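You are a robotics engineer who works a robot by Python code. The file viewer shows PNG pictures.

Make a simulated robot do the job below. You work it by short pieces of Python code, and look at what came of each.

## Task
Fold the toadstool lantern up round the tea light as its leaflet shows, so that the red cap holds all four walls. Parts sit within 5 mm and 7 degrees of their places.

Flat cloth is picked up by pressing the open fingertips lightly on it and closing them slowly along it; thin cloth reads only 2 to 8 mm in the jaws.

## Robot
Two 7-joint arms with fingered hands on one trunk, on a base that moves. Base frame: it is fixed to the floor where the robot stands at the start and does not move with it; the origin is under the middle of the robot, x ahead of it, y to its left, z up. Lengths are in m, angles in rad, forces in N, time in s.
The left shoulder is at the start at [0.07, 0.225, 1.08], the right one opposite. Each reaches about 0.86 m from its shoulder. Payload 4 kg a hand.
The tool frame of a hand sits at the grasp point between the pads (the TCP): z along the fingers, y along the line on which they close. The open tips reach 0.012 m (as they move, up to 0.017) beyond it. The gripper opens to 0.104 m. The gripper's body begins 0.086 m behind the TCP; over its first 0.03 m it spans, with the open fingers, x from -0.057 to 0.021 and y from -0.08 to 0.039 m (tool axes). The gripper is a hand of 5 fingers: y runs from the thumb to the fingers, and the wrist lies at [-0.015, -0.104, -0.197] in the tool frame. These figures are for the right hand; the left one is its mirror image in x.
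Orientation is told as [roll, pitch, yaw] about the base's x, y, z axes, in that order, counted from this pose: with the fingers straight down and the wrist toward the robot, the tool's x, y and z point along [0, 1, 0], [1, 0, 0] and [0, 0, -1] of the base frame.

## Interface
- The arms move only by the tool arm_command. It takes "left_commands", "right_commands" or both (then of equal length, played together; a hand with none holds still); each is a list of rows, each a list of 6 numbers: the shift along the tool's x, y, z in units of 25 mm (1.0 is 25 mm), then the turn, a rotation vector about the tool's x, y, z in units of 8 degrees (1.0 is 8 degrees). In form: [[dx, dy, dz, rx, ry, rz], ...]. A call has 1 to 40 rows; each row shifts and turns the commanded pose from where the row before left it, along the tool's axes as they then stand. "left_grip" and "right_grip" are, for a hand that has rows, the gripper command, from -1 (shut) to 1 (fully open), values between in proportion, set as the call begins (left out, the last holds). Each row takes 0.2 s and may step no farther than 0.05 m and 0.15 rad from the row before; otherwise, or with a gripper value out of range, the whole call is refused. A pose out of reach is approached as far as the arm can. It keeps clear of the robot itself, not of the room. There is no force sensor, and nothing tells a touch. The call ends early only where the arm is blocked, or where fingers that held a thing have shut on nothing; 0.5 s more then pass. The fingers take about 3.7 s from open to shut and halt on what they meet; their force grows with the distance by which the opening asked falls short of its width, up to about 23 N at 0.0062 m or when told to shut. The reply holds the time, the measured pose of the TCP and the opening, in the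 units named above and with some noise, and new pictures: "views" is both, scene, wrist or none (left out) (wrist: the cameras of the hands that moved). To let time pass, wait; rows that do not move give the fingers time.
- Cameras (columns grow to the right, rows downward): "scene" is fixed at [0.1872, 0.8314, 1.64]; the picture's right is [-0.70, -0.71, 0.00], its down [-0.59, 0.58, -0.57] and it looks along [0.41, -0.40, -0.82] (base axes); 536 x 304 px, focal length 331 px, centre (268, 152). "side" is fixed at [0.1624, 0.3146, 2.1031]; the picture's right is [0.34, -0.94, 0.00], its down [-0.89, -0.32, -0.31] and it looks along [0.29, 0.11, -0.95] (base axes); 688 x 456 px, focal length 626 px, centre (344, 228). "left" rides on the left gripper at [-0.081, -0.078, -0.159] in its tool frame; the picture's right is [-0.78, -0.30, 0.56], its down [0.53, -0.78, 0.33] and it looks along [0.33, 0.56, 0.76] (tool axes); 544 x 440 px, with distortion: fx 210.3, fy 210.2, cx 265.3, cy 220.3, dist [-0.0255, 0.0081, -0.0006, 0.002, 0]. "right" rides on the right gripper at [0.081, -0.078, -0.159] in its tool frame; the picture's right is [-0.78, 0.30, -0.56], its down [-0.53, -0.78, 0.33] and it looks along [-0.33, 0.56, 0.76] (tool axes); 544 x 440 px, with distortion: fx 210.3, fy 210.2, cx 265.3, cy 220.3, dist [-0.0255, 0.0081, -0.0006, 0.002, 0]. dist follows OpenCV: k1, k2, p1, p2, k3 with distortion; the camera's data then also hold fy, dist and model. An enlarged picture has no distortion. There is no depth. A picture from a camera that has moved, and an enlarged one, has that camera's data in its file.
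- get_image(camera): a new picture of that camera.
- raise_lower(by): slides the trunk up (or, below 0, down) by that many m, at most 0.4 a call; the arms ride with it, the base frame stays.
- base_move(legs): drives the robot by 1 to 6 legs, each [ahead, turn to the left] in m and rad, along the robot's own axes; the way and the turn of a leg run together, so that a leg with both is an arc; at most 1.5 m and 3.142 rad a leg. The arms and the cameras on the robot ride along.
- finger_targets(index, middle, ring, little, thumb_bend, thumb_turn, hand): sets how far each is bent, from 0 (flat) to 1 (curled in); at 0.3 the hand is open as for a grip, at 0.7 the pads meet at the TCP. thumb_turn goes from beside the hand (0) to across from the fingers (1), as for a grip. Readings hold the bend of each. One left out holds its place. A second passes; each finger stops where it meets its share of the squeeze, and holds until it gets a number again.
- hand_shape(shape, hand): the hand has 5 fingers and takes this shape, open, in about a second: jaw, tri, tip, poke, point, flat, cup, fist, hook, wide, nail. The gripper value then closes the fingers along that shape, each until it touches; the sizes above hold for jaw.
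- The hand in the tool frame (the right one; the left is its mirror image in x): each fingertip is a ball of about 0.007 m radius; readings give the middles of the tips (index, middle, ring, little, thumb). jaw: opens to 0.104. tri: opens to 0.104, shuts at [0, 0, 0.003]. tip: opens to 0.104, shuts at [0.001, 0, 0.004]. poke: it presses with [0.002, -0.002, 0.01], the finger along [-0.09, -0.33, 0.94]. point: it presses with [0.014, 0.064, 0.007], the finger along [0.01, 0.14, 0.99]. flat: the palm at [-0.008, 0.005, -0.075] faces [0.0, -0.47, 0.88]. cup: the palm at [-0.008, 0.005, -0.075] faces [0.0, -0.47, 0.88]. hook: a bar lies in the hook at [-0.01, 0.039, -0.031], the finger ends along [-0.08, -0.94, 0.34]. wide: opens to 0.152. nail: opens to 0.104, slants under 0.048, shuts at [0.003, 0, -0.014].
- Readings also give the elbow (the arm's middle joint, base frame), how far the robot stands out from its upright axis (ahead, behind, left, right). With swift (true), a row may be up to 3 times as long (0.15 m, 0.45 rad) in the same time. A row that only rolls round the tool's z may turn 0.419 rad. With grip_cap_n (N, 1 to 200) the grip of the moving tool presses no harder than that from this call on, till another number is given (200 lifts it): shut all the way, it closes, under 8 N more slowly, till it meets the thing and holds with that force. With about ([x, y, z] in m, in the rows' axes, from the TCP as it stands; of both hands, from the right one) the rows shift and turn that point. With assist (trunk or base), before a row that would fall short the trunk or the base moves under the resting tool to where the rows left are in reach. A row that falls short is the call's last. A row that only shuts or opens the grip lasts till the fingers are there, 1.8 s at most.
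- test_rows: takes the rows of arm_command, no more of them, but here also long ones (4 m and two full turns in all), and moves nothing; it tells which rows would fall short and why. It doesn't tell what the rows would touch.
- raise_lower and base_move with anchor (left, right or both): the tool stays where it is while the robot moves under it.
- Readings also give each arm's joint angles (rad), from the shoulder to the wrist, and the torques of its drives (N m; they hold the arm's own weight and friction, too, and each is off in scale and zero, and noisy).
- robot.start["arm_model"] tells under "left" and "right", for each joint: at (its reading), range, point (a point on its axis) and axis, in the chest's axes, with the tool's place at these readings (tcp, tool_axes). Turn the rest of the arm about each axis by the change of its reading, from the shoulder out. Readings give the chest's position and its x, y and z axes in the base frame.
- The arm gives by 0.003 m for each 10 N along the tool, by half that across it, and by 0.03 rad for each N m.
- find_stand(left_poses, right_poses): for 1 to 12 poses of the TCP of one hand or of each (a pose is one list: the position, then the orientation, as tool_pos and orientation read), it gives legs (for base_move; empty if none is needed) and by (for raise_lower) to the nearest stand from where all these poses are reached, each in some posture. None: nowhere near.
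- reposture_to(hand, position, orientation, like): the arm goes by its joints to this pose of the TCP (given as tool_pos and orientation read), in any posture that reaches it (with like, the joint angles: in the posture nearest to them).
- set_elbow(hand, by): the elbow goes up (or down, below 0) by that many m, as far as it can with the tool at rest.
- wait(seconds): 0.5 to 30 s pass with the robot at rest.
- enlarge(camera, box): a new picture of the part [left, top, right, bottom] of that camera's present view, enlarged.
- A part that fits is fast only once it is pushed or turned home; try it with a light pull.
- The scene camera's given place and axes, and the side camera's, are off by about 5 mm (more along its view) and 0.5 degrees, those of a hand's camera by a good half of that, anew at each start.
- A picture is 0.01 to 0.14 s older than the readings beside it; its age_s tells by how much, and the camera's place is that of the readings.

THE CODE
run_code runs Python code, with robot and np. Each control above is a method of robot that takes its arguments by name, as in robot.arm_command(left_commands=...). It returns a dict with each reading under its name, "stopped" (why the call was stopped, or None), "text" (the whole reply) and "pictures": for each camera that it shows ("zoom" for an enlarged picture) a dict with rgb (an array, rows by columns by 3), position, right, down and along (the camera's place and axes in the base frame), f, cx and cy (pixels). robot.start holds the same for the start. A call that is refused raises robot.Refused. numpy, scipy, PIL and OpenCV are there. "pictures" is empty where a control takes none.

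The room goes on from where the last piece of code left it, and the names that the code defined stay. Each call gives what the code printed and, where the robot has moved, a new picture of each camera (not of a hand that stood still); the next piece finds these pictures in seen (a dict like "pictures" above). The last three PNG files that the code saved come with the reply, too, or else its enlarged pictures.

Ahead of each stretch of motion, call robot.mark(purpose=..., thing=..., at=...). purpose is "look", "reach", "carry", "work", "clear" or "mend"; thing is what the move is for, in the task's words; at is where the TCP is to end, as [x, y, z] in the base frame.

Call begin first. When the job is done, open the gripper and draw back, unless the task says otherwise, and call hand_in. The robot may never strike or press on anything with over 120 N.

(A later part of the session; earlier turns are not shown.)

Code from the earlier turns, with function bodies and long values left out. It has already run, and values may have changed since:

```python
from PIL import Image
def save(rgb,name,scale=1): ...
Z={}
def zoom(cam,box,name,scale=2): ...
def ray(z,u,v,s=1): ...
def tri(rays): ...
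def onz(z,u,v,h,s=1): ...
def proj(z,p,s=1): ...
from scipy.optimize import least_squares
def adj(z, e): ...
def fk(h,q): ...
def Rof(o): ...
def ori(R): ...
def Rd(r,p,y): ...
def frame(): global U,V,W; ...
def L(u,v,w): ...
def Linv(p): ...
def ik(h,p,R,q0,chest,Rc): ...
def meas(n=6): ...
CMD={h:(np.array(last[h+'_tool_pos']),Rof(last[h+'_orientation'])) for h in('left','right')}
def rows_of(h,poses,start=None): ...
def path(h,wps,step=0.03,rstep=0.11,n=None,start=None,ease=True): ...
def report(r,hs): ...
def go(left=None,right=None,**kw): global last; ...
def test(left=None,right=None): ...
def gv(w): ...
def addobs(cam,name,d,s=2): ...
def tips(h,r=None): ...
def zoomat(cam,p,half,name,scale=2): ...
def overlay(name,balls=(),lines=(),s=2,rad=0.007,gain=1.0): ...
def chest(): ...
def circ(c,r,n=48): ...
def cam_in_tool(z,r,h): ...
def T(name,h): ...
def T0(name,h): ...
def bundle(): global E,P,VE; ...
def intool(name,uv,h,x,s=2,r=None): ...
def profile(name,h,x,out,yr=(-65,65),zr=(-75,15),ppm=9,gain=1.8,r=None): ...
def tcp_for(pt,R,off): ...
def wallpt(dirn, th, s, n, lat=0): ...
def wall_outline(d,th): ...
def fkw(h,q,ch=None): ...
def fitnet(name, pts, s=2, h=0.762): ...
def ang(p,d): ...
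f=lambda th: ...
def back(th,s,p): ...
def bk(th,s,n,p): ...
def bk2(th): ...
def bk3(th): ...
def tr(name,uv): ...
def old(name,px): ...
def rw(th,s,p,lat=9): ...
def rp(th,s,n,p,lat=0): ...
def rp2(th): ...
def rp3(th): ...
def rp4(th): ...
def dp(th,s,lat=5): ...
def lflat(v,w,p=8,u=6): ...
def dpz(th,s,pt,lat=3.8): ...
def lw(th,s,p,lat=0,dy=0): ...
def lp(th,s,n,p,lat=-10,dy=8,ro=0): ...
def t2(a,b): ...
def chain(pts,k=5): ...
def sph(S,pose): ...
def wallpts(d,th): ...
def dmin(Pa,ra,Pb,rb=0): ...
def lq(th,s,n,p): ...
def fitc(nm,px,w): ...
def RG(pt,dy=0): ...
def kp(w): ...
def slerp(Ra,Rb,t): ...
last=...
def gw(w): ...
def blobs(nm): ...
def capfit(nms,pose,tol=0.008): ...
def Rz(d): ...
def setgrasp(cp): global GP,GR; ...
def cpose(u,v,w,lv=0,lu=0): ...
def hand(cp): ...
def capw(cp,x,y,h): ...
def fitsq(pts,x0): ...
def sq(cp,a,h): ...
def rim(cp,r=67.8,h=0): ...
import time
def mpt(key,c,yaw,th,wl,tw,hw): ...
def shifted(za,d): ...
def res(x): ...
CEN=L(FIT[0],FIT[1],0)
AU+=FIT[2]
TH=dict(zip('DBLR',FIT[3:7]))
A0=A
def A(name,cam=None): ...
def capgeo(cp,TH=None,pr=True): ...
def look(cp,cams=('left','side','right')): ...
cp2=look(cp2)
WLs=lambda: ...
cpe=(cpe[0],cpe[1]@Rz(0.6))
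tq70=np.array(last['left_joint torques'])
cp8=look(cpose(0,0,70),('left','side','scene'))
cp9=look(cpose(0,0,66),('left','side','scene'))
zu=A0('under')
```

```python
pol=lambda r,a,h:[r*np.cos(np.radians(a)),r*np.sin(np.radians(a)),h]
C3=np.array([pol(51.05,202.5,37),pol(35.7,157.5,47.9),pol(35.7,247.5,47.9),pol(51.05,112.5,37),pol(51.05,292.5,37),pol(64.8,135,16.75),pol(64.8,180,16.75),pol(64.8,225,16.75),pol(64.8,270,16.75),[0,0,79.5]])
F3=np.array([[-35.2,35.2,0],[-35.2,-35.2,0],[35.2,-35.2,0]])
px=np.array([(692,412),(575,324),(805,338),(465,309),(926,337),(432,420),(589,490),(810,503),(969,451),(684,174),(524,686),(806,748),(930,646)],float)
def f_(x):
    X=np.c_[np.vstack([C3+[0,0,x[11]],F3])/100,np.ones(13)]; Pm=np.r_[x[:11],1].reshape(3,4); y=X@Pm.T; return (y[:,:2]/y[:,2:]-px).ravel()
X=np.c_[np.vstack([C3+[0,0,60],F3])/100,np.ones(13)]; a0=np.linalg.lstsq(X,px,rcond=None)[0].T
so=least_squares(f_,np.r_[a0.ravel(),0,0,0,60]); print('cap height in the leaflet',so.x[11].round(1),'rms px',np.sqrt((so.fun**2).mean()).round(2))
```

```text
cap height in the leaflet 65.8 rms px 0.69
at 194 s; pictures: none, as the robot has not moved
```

```python
go(left=path('left',[hand(cpose(-0.7,-0.3,60,0,0.3))],n=2))
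print('dtq',np.array(last['left_joint torques'])-tq70)
cpA=look(cp9,('left','side','scene')); zoomat('right',L(0,-15,55),0.085,'rA'); overlay('rA',gain=2.2)
robot.mark(purpose='work',thing='red cap, light pull to check the seat',at=[float(x) for x in hand(cpose(-0.7,-0.3,69,0,0.3))[0]])
go(left=path('left',[hand(cpose(-0.7,-0.3,69,0,0.3))],n=4))
cpB=look(cp9,('side','scene')); zoomat('right',L(0,-15,55),0.085,'rB'); overlay('rB',gain=2.2); overlay('rA',gain=2.2); overlay('scK',lines=WLs(),gain=1.6)
```

```text
t 195.1 stopped None
left pos [0.6364 0.2403 0.896 ] ori [  2.6  -2.2 -50.1] err mm [0.  1.  4.6] rot err [-0.17 -0.51 -0.07] w 0.0121
  q [0.81, 0.374, -0.752, 1.7, 1.068, -1.37, -0.379] tq [12.71, 0.62, 1.64, 4.07, -0.14, 0.01, -0.04] elbow [0.3092, 0.4468, 0.9656]
  tips [[-0.0086, 0.0113, 0.0031], [0.0098, 0.0114, 0.0039], [0.0244, -0.0041, -0.0646], [0.0369, -0.0047, -0.0707], [-0.0001, -0.014, 0.0021]] bend [0.67, 0.68, 1.0, 1.0, 0.65, 1.0]
  index/thumb in lantern frame [ -8.6 -11.1 132.4] [  2.1  13.4 132.9]
["left joints allow a turn about the tool's z of: [2.793, -1.745]"]
dtq [-3.43 -0.07 -2.7  -1.6  -0.19 -0.61 -0.15]
['leK'] 6 spots rms 0.12 rim centre [ 1.3 -1.4 67.1] lean u,v [0.4 0. ] yaw rel -0.2
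['siK', 'scK'] 7 spots rms 0.14 rim centre [-0.4 -0.  67.3] lean u,v [0.1 0.7] yaw rel 0.0
t 196.4 stopped None
left pos [0.6375 0.2389 0.9025] ori [  2.5  -1.9 -50.2] err mm [ 1.1 -0.4  2.1] rot err [-0.02 -0.24 -0.19] w 0.0119
  q [0.822, 0.37, -0.752, 1.702, 1.073, -1.386, -0.368] tq [16.29, -0.03, 4.62, 5.76, 0.02, 0.58, 0.05] elbow [0.3138, 0.4496, 0.968]
  tips [[-0.0086, 0.012, 0.0033], [0.009, 0.0111, 0.0037], [0.025, -0.0042, -0.0646], [0.0383, -0.0067, -0.0692], [0.0005, -0.0138, 0.003]] bend [0.65, 0.67, 1.0, 1.0, 0.64, 1.0]
  index/thumb in lantern frame [ -8.9 -13.5 138.7] [  2.6  11.3 138.6]
["left joints allow a turn about the tool's z of: [2.793, -1.745]"]
['siK', 'scK'] 7 spots rms 0.14 rim centre [ 1.1  0.  71.5] lean u,v [-1.1 -0.5] yaw rel 0.7
at 196 s; pictures: scene, left, side, rB.png, rA.png, scK.png
```

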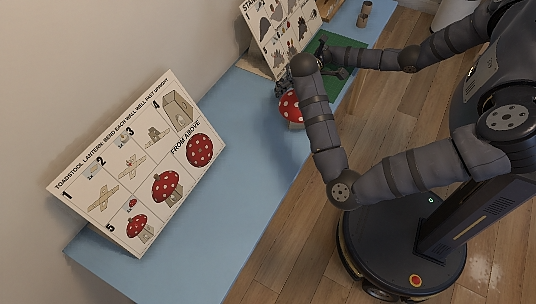

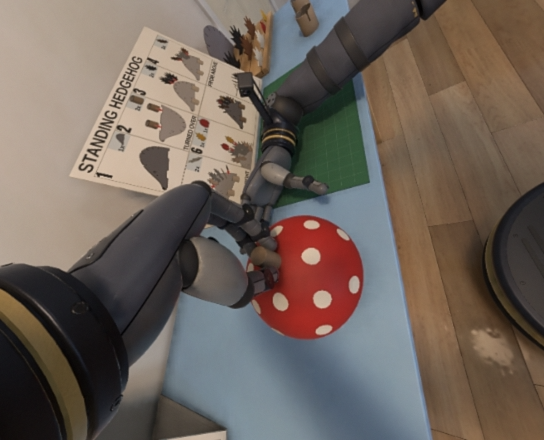

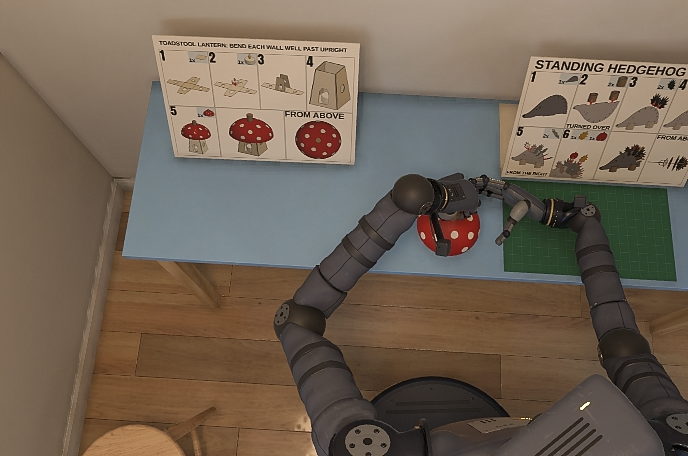

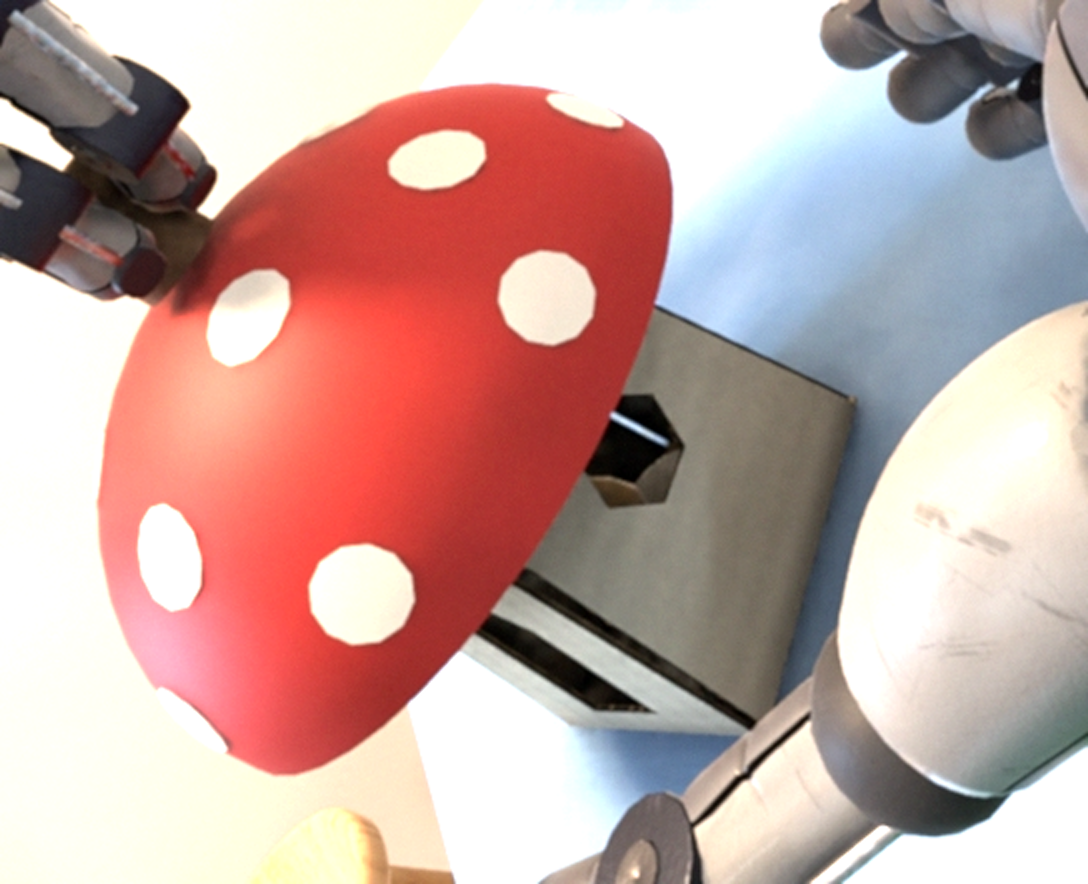

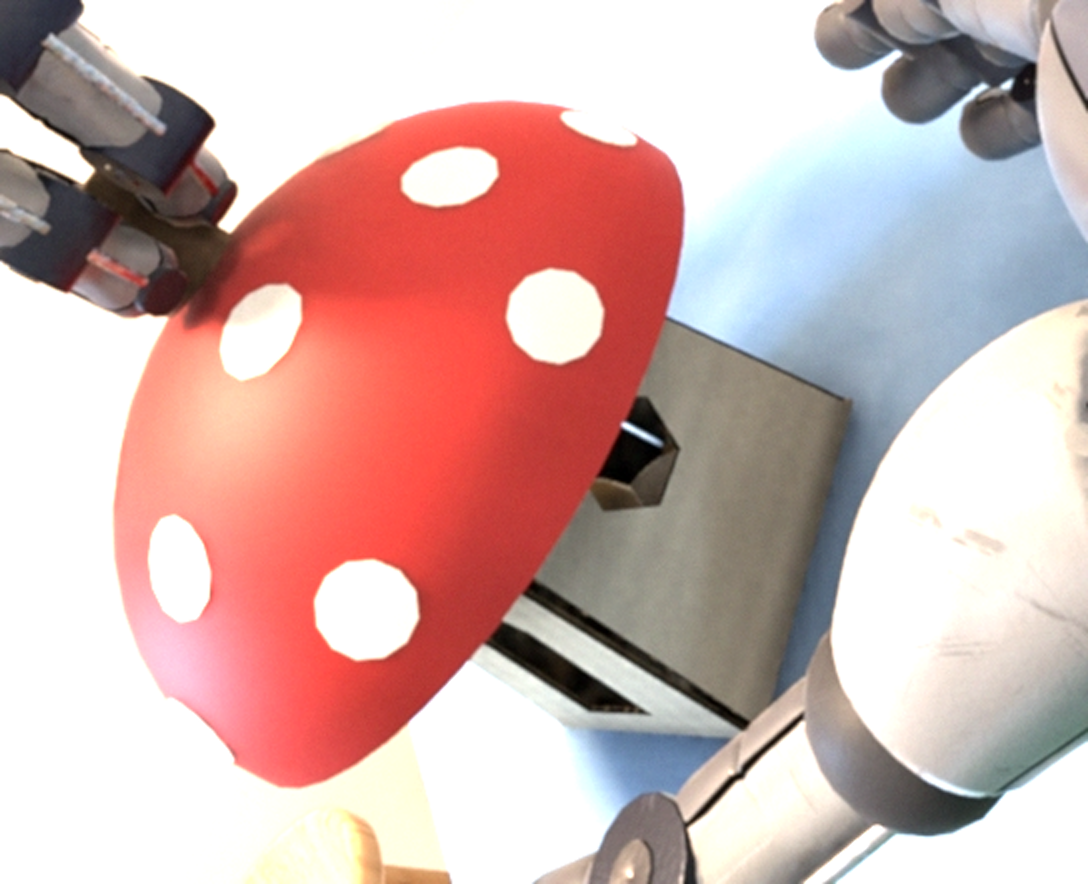

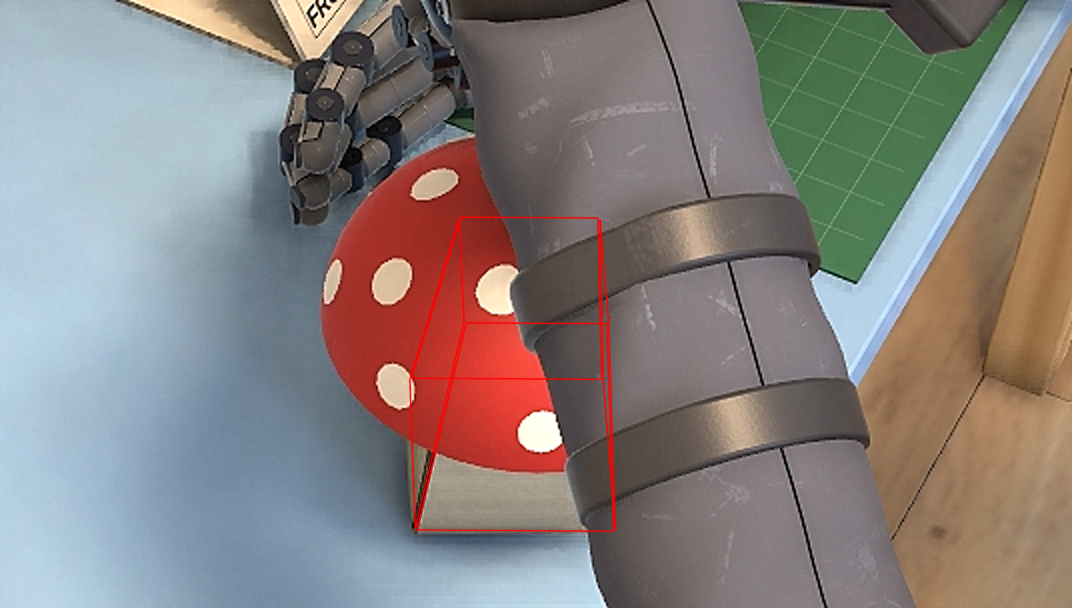

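```python
robot.mark(purpose='work',thing='red cap, press home',at=[float(x) for x in hand(cpose(-1.2,-0.3,64,0.2,0.6))[0]])
go(left=[hand(cpose(-1.2,-0.3,w,0.2,0.6)) for w in (67,64,61,58.5,58.5,61,63)])
cpC=look(cp9,('side','scene'))
pk,Rk=CMD['left']
robot.mark(purpose='clear',thing='red cap',at=[float(x) for x in pk+0.16*V-0.03*U+0.06*W])
go(left=[(pk,Rk)]*2+[(pk+[0,0,d],Rk) for d in (0.002,0.007)],left_grip=gv(0.036))
time.sleep(0.5)
cpD=look(cp9,('side','scene')); zoomat('right',L(0,-15,55),0.085,'rB'); overlay('rB',gain=2.0); overlay('scK',lines=WLs(),gain=1.6)
```

```text
t 198.3 stopped None
left pos [0.6365 0.2393 0.8955] ori [  2.1  -2.3 -50.1] err mm [ 0.4 -0.1  1.1] rot err [-0.24 -0.26 -0.14] w 0.0129
  q [0.806, 0.375, -0.75, 1.696, 1.077, -1.368, -0.382] tq [14.39, 0.24, 3.55, 5.64, -0.04, 0.38, 0.03] elbow [0.3098, 0.4484, 0.9668]
  tips [[-0.0086, 0.012, 0.0033], [0.0086, 0.0115, 0.0032], [0.0252, -0.0069, -0.0597], [0.0365, -0.0083, -0.0662], [0.0, -0.0155, 0.0033]] bend [0.65, 0.67, 0.98, 0.99, 0.64, 1.0]
  index/thumb in lantern frame [ -9.3 -12.5 131.9] [  1.8  14.  131.1]
["left joints allow a turn about the tool's z of: [2.618, -1.745]"]
['siK', 'scK'] 7 spots rms 0.12 rim centre [-0.2 -0.2 67.3] lean u,v [0.2 0.7] yaw rel 0.9
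t 200.2 stopped None
left pos [0.6366 0.241  0.9027] ori [  2.1  -2.3 -50.1] err mm [0.5 1.6 1.3] rot err [-0.24 -0.26 -0.14] w 0.0369
  q [0.819, 0.375, -0.745, 1.702, 1.084, -1.382, -0.374] tq [16.1, 0.96, 3.54, 5.95, 0.11, 0.56, 0.01] elbow [0.3096, 0.4496, 0.9681]
  tips [[-0.0091, 0.0251, 0.004], [0.0092, 0.0254, 0.0035], [0.0246, -0.0075, -0.0559], [0.0365, -0.0076, -0.0623], [0.0002, -0.0256, 0.0038]] bend [0.56, 0.57, 0.95, 0.96, 0.55, 1.0]
  index/thumb in lantern frame [ -9.7 -24.4 138.9] [  4.2  25.2 137.4]
["left joints allow a turn about the tool's z of: [2.793, -1.745]"]
['siK', 'scK'] 7 spots rms 0.14 rim centre [-0.2 -0.3 67.5] lean u,v [0.3 0.8] yaw rel 1.0
at 200 s; pictures: scene, left, side, siK.png, rB.png, scK.png
```

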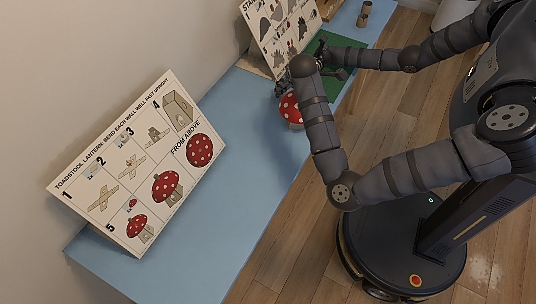

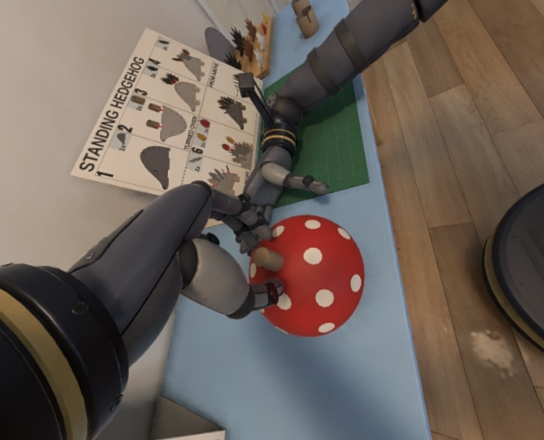

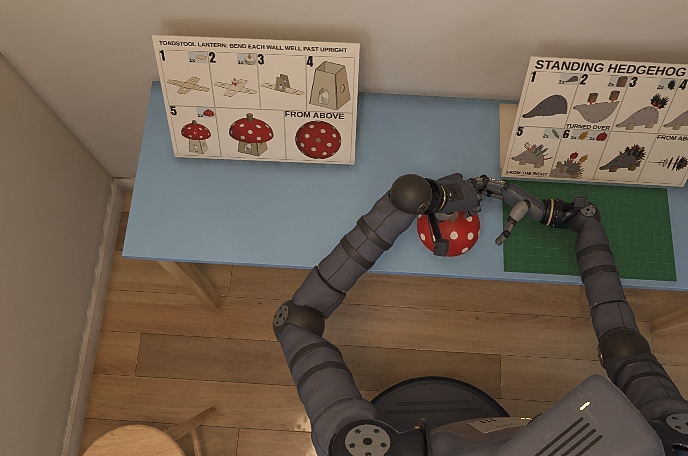

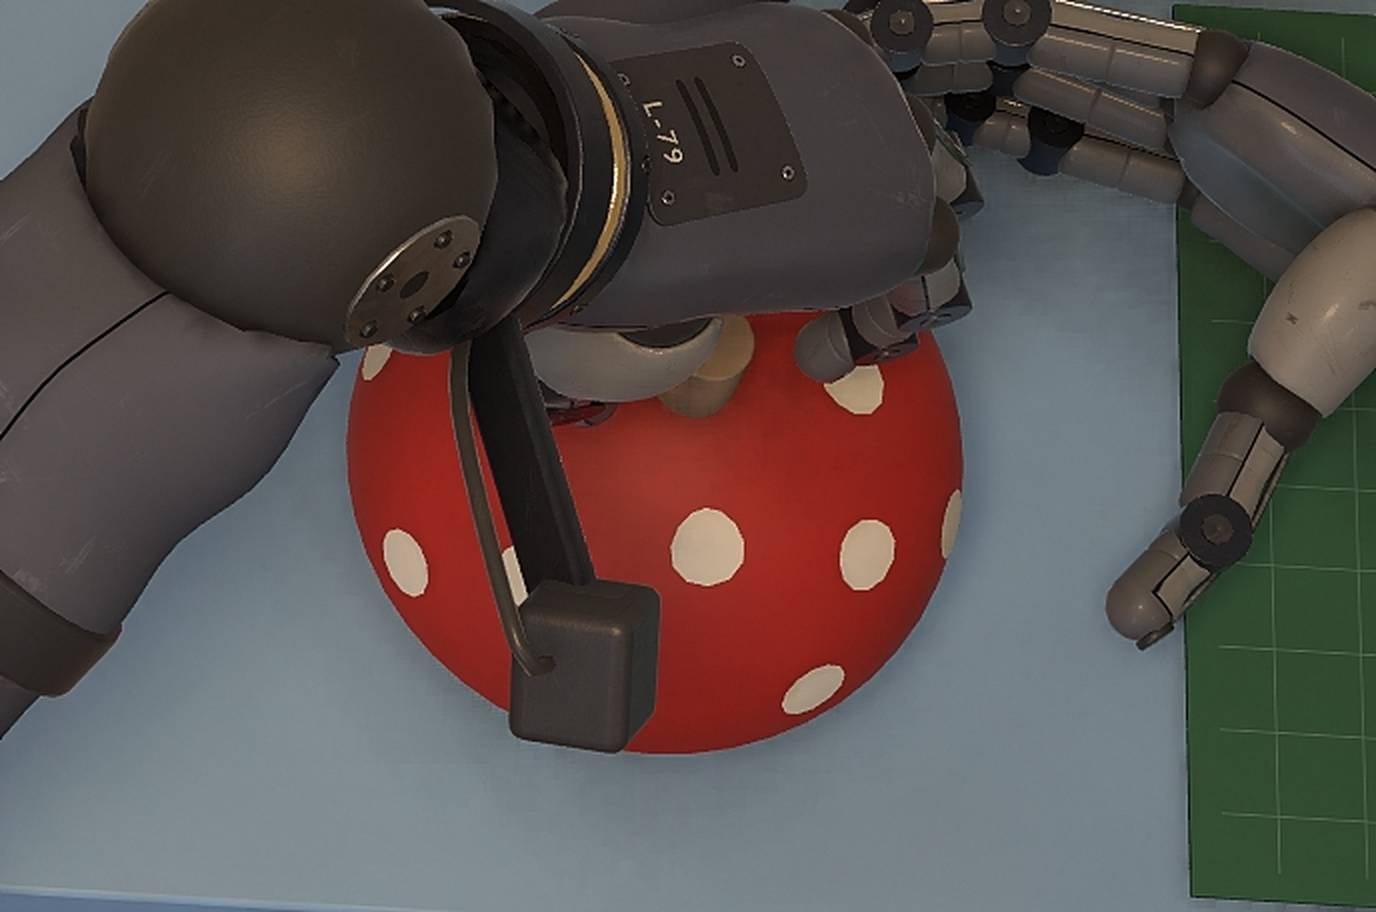

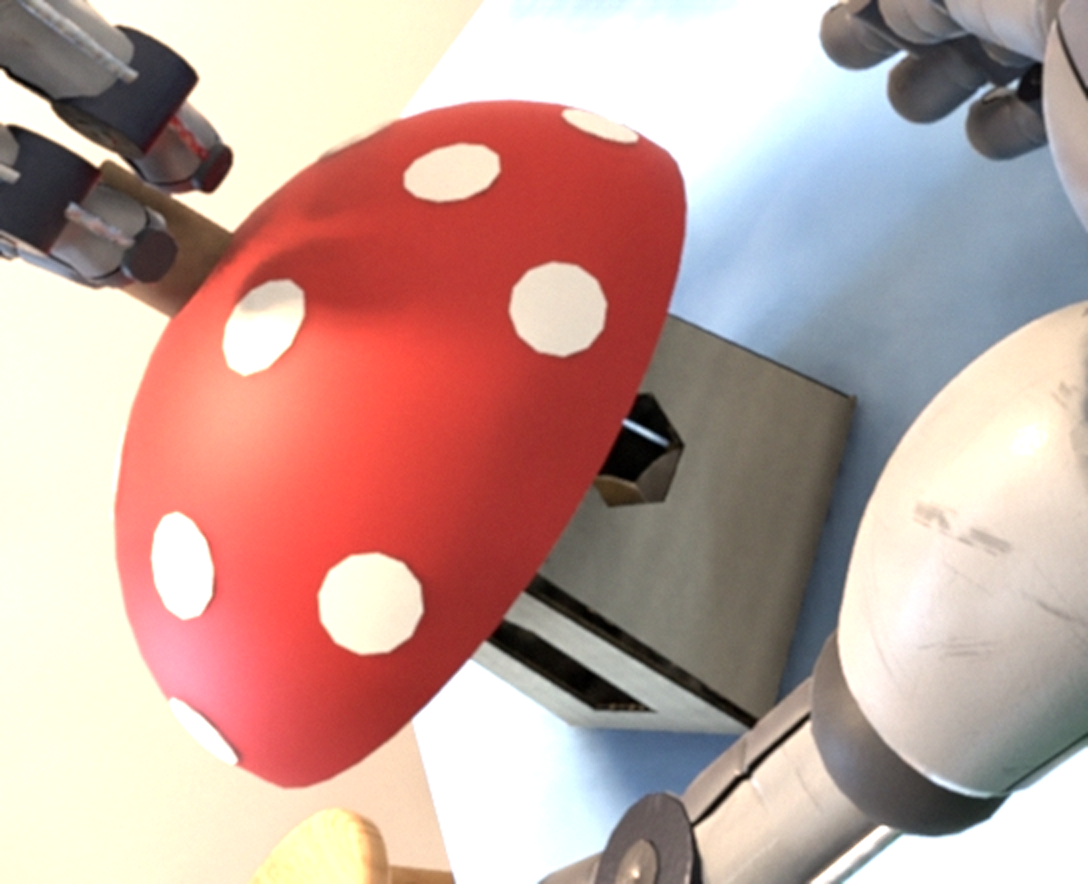

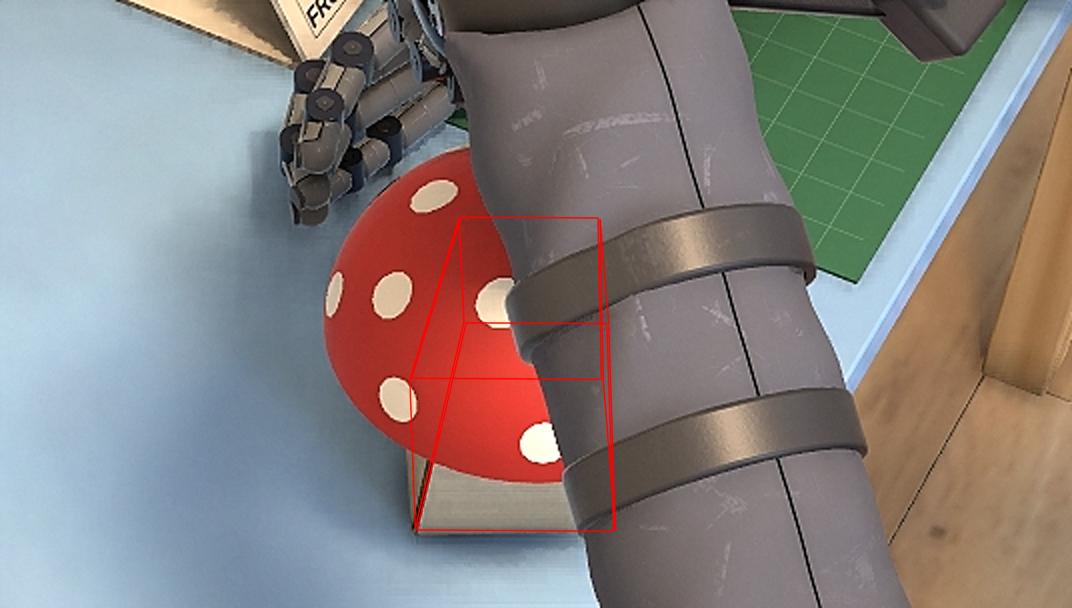

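```python
pk,Rk=CMD['left']
ll=path('left',[(pk+[0,0,0.032],Rk),(L(-8,70,192),Rd(0,-8,-42)),(L(-15,190,195),Rd(0,-15,-25))],n=12)
rr=path('right',[(L(-55,-108,66),RG(7,72)),(L(-135,-112,75),RG(8,45))],n=12)
t_=test(left=ll,right=rr)
if 'every row is in reach' in t_['text'] and 'short' not in t_['text']:
    robot.mark(purpose='clear',thing='finished toadstool lantern',at=[float(x) for x in ll[-1][0]])
    go(left=ll,right=rr,left_grip=1,right_grip=1)
    last=robot.wait(seconds=2)
    cpE=look(cp9,('side','scene')); overlay('scK',lines=WLs(),gain=1.6)
    zoomat('right',L(0,0,65),0.095,'rB'); overlay('rB',gain=1.6)
    zoomat('right',L(-15,-5,22),0.045,'rC'); overlay('rC',lines=[circ(L(0,-2.4,1.5),0.019),circ(L(0,-2.4,17.5),0.019)]+WLs(),gain=3.0)
```

```text
12 rows: every row is in reach
left fingertips at the last pose, as now bent (base frame): [[0.509, 0.346, 0.958], [0.517, 0.362, 0.958], [0.481, 0.396, 1.008], [0.484, 0.408, 1.013], [0.468, 0.375, 0.946]]
right fingertips at the last pose, as now bent (base frame): [[0.69, 0.06, 0.843], [0.691, 0.06, 0.826], [0.691, 0.053, 0.81], [0.688, 0.031, 0.797], [0.546, 0.059, 0.837]]
t 203.1 stopped None
left pos [0.4898 0.3669 0.9555] ori [  0.1 -15.3 -25.2] err mm [-0.5  3.4  0. ] rot err [-0.03 -0.32 -0.18] w 0.0971
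  q [0.209, 0.888, -0.119, 2.304, 1.19, -1.183, -0.08] tq [8.7, 6.78, 3.54, 4.7, -0.17, 0.71, 0.06] elbow [0.0957, 0.521, 0.9722]
  tips [[-0.0087, 0.0594, 0.0032], [0.0094, 0.0594, 0.0039], [0.0246, -0.0075, -0.0559], [0.0365, -0.0076, -0.0623], [0.0, -0.0588, 0.0014]] bend [0.3, 0.3, 0.95, 0.96, 0.33, 0.97]
  index/thumb in lantern frame [ -1.5 135.1 207.6] [-31.9 245.8 178.1]
right pos [0.619  0.0654 0.8353] ori [81.9  0.2  0. ] err mm [-0.5  0.1 -0.2] rot err [-0.07  0.23 -0.11] w 0.152
  q [-0.36, 0.218, 0.021, 1.948, 1.52, -0.504, 0.157] tq [4.28, -0.76, 1.14, 5.14, 0.21, 0.41, -0.09] elbow [0.2336, -0.259, 0.8649]
  tips [[0.0059, 0.082, -0.0137], [-0.0116, 0.0838, -0.0125], [-0.0278, 0.0836, -0.0173], [-0.0459, 0.0763, -0.0366], [0.0004, -0.0831, -0.016]] bend [0.14, 0.16, 0.13, 0.0, 0.0, 1.0]
  index/thumb in lantern frame [ -86.4 -178.7   82.2] [-205.1  -63.9   77.8]
["left joints allow a turn about the tool's z of: [3.491, -1.222]", "right joints allow a turn about the tool's z of: [0.0, 0.0]"]
['siK', 'scK'] 14 spots rms 0.13 rim centre [-0.3 -0.3 67.4] lean u,v [0.5 0.6] yaw rel 0.9
at 207 s; pictures: scene, right, left, side, scK.png, rB.png, rC.png
```

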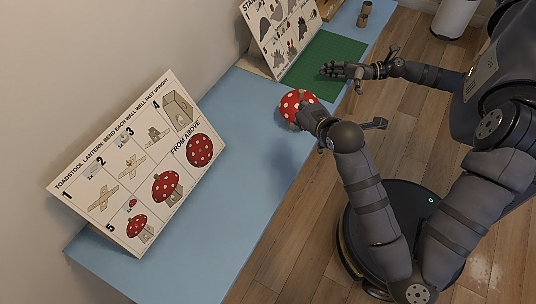

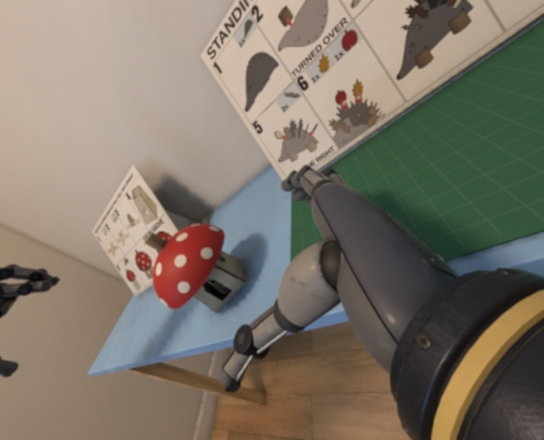

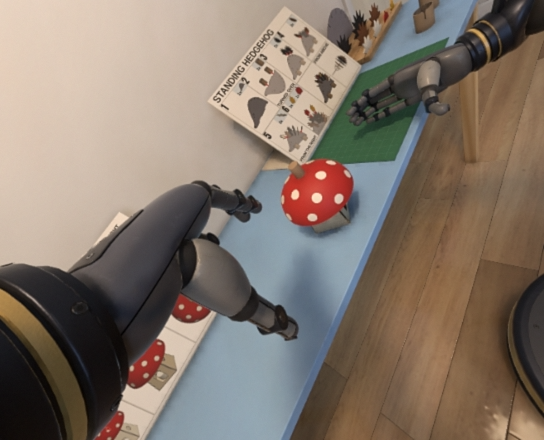

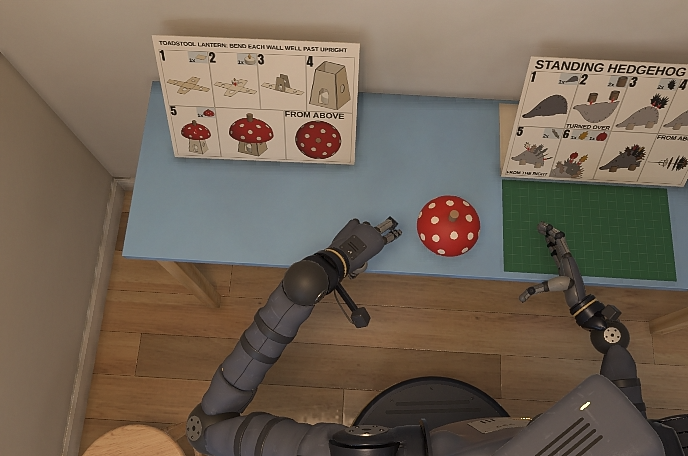

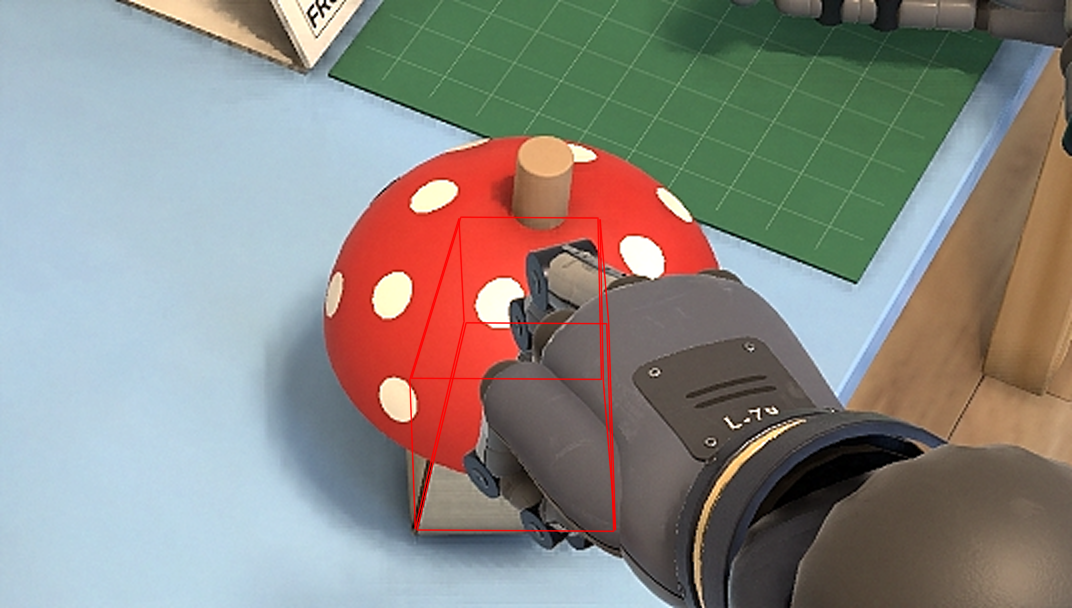

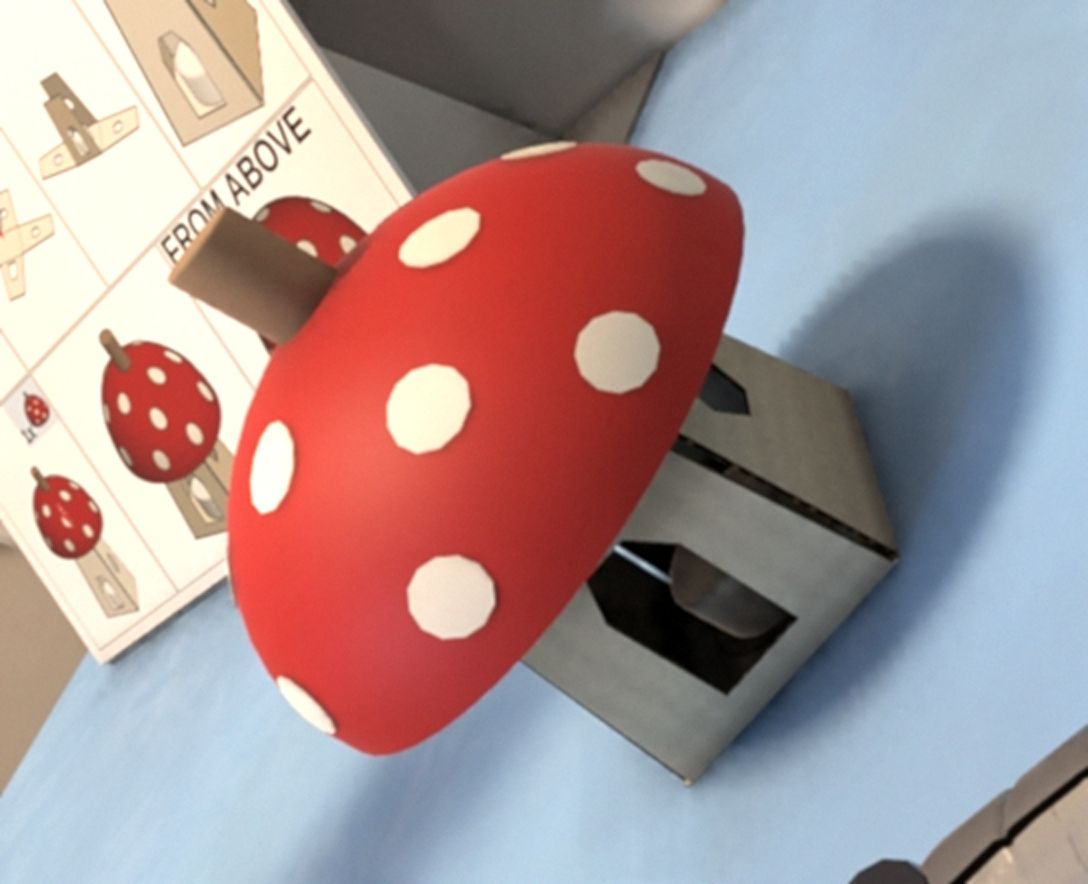

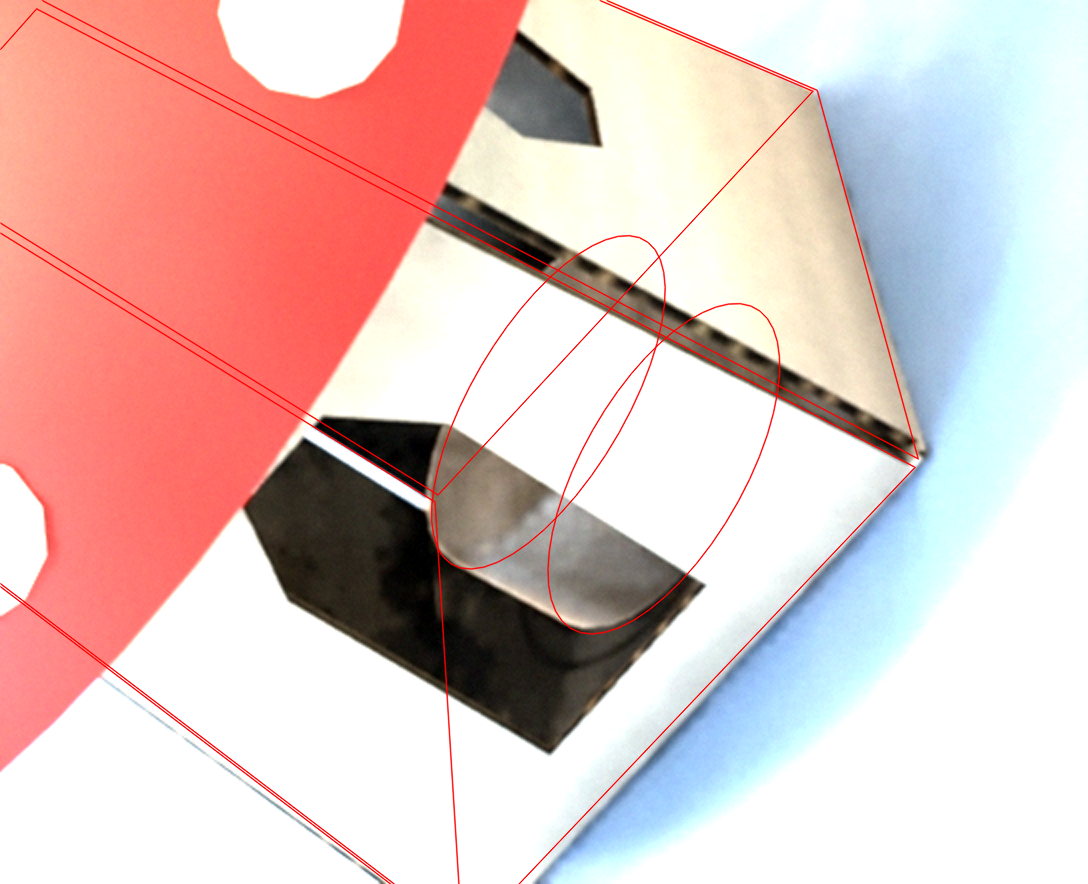

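```python
rows_=[]
for c in ('side','scene'):
    a=np.asarray(robot.start['pictures'][c]['rgb']); b=np.asarray(robot.get_image(camera=c)['pictures'][c]['rgb'])
    Image.fromarray(np.hstack([a,b]).astype(np.uint8)).save('cmp_'+c+'.png')
print(CEN,AU)
```

```text
[0.6355 0.24   0.7605] 45.106772993742716
at 210 s; pictures: cmp_side.png, cmp_scene.png
```

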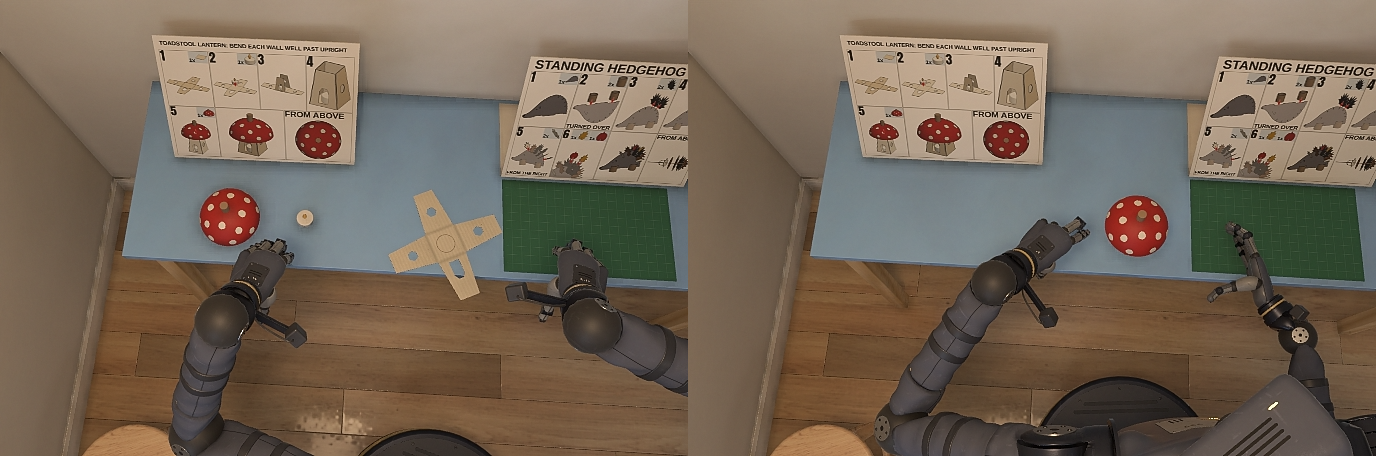

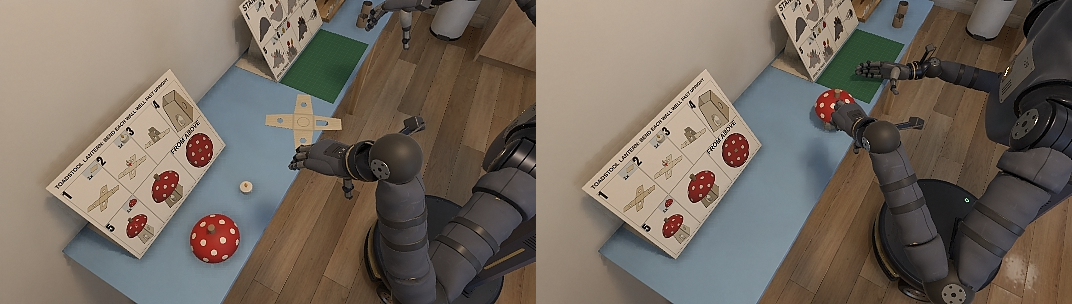

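Request:
hand_in()

```text
Handed in.
```

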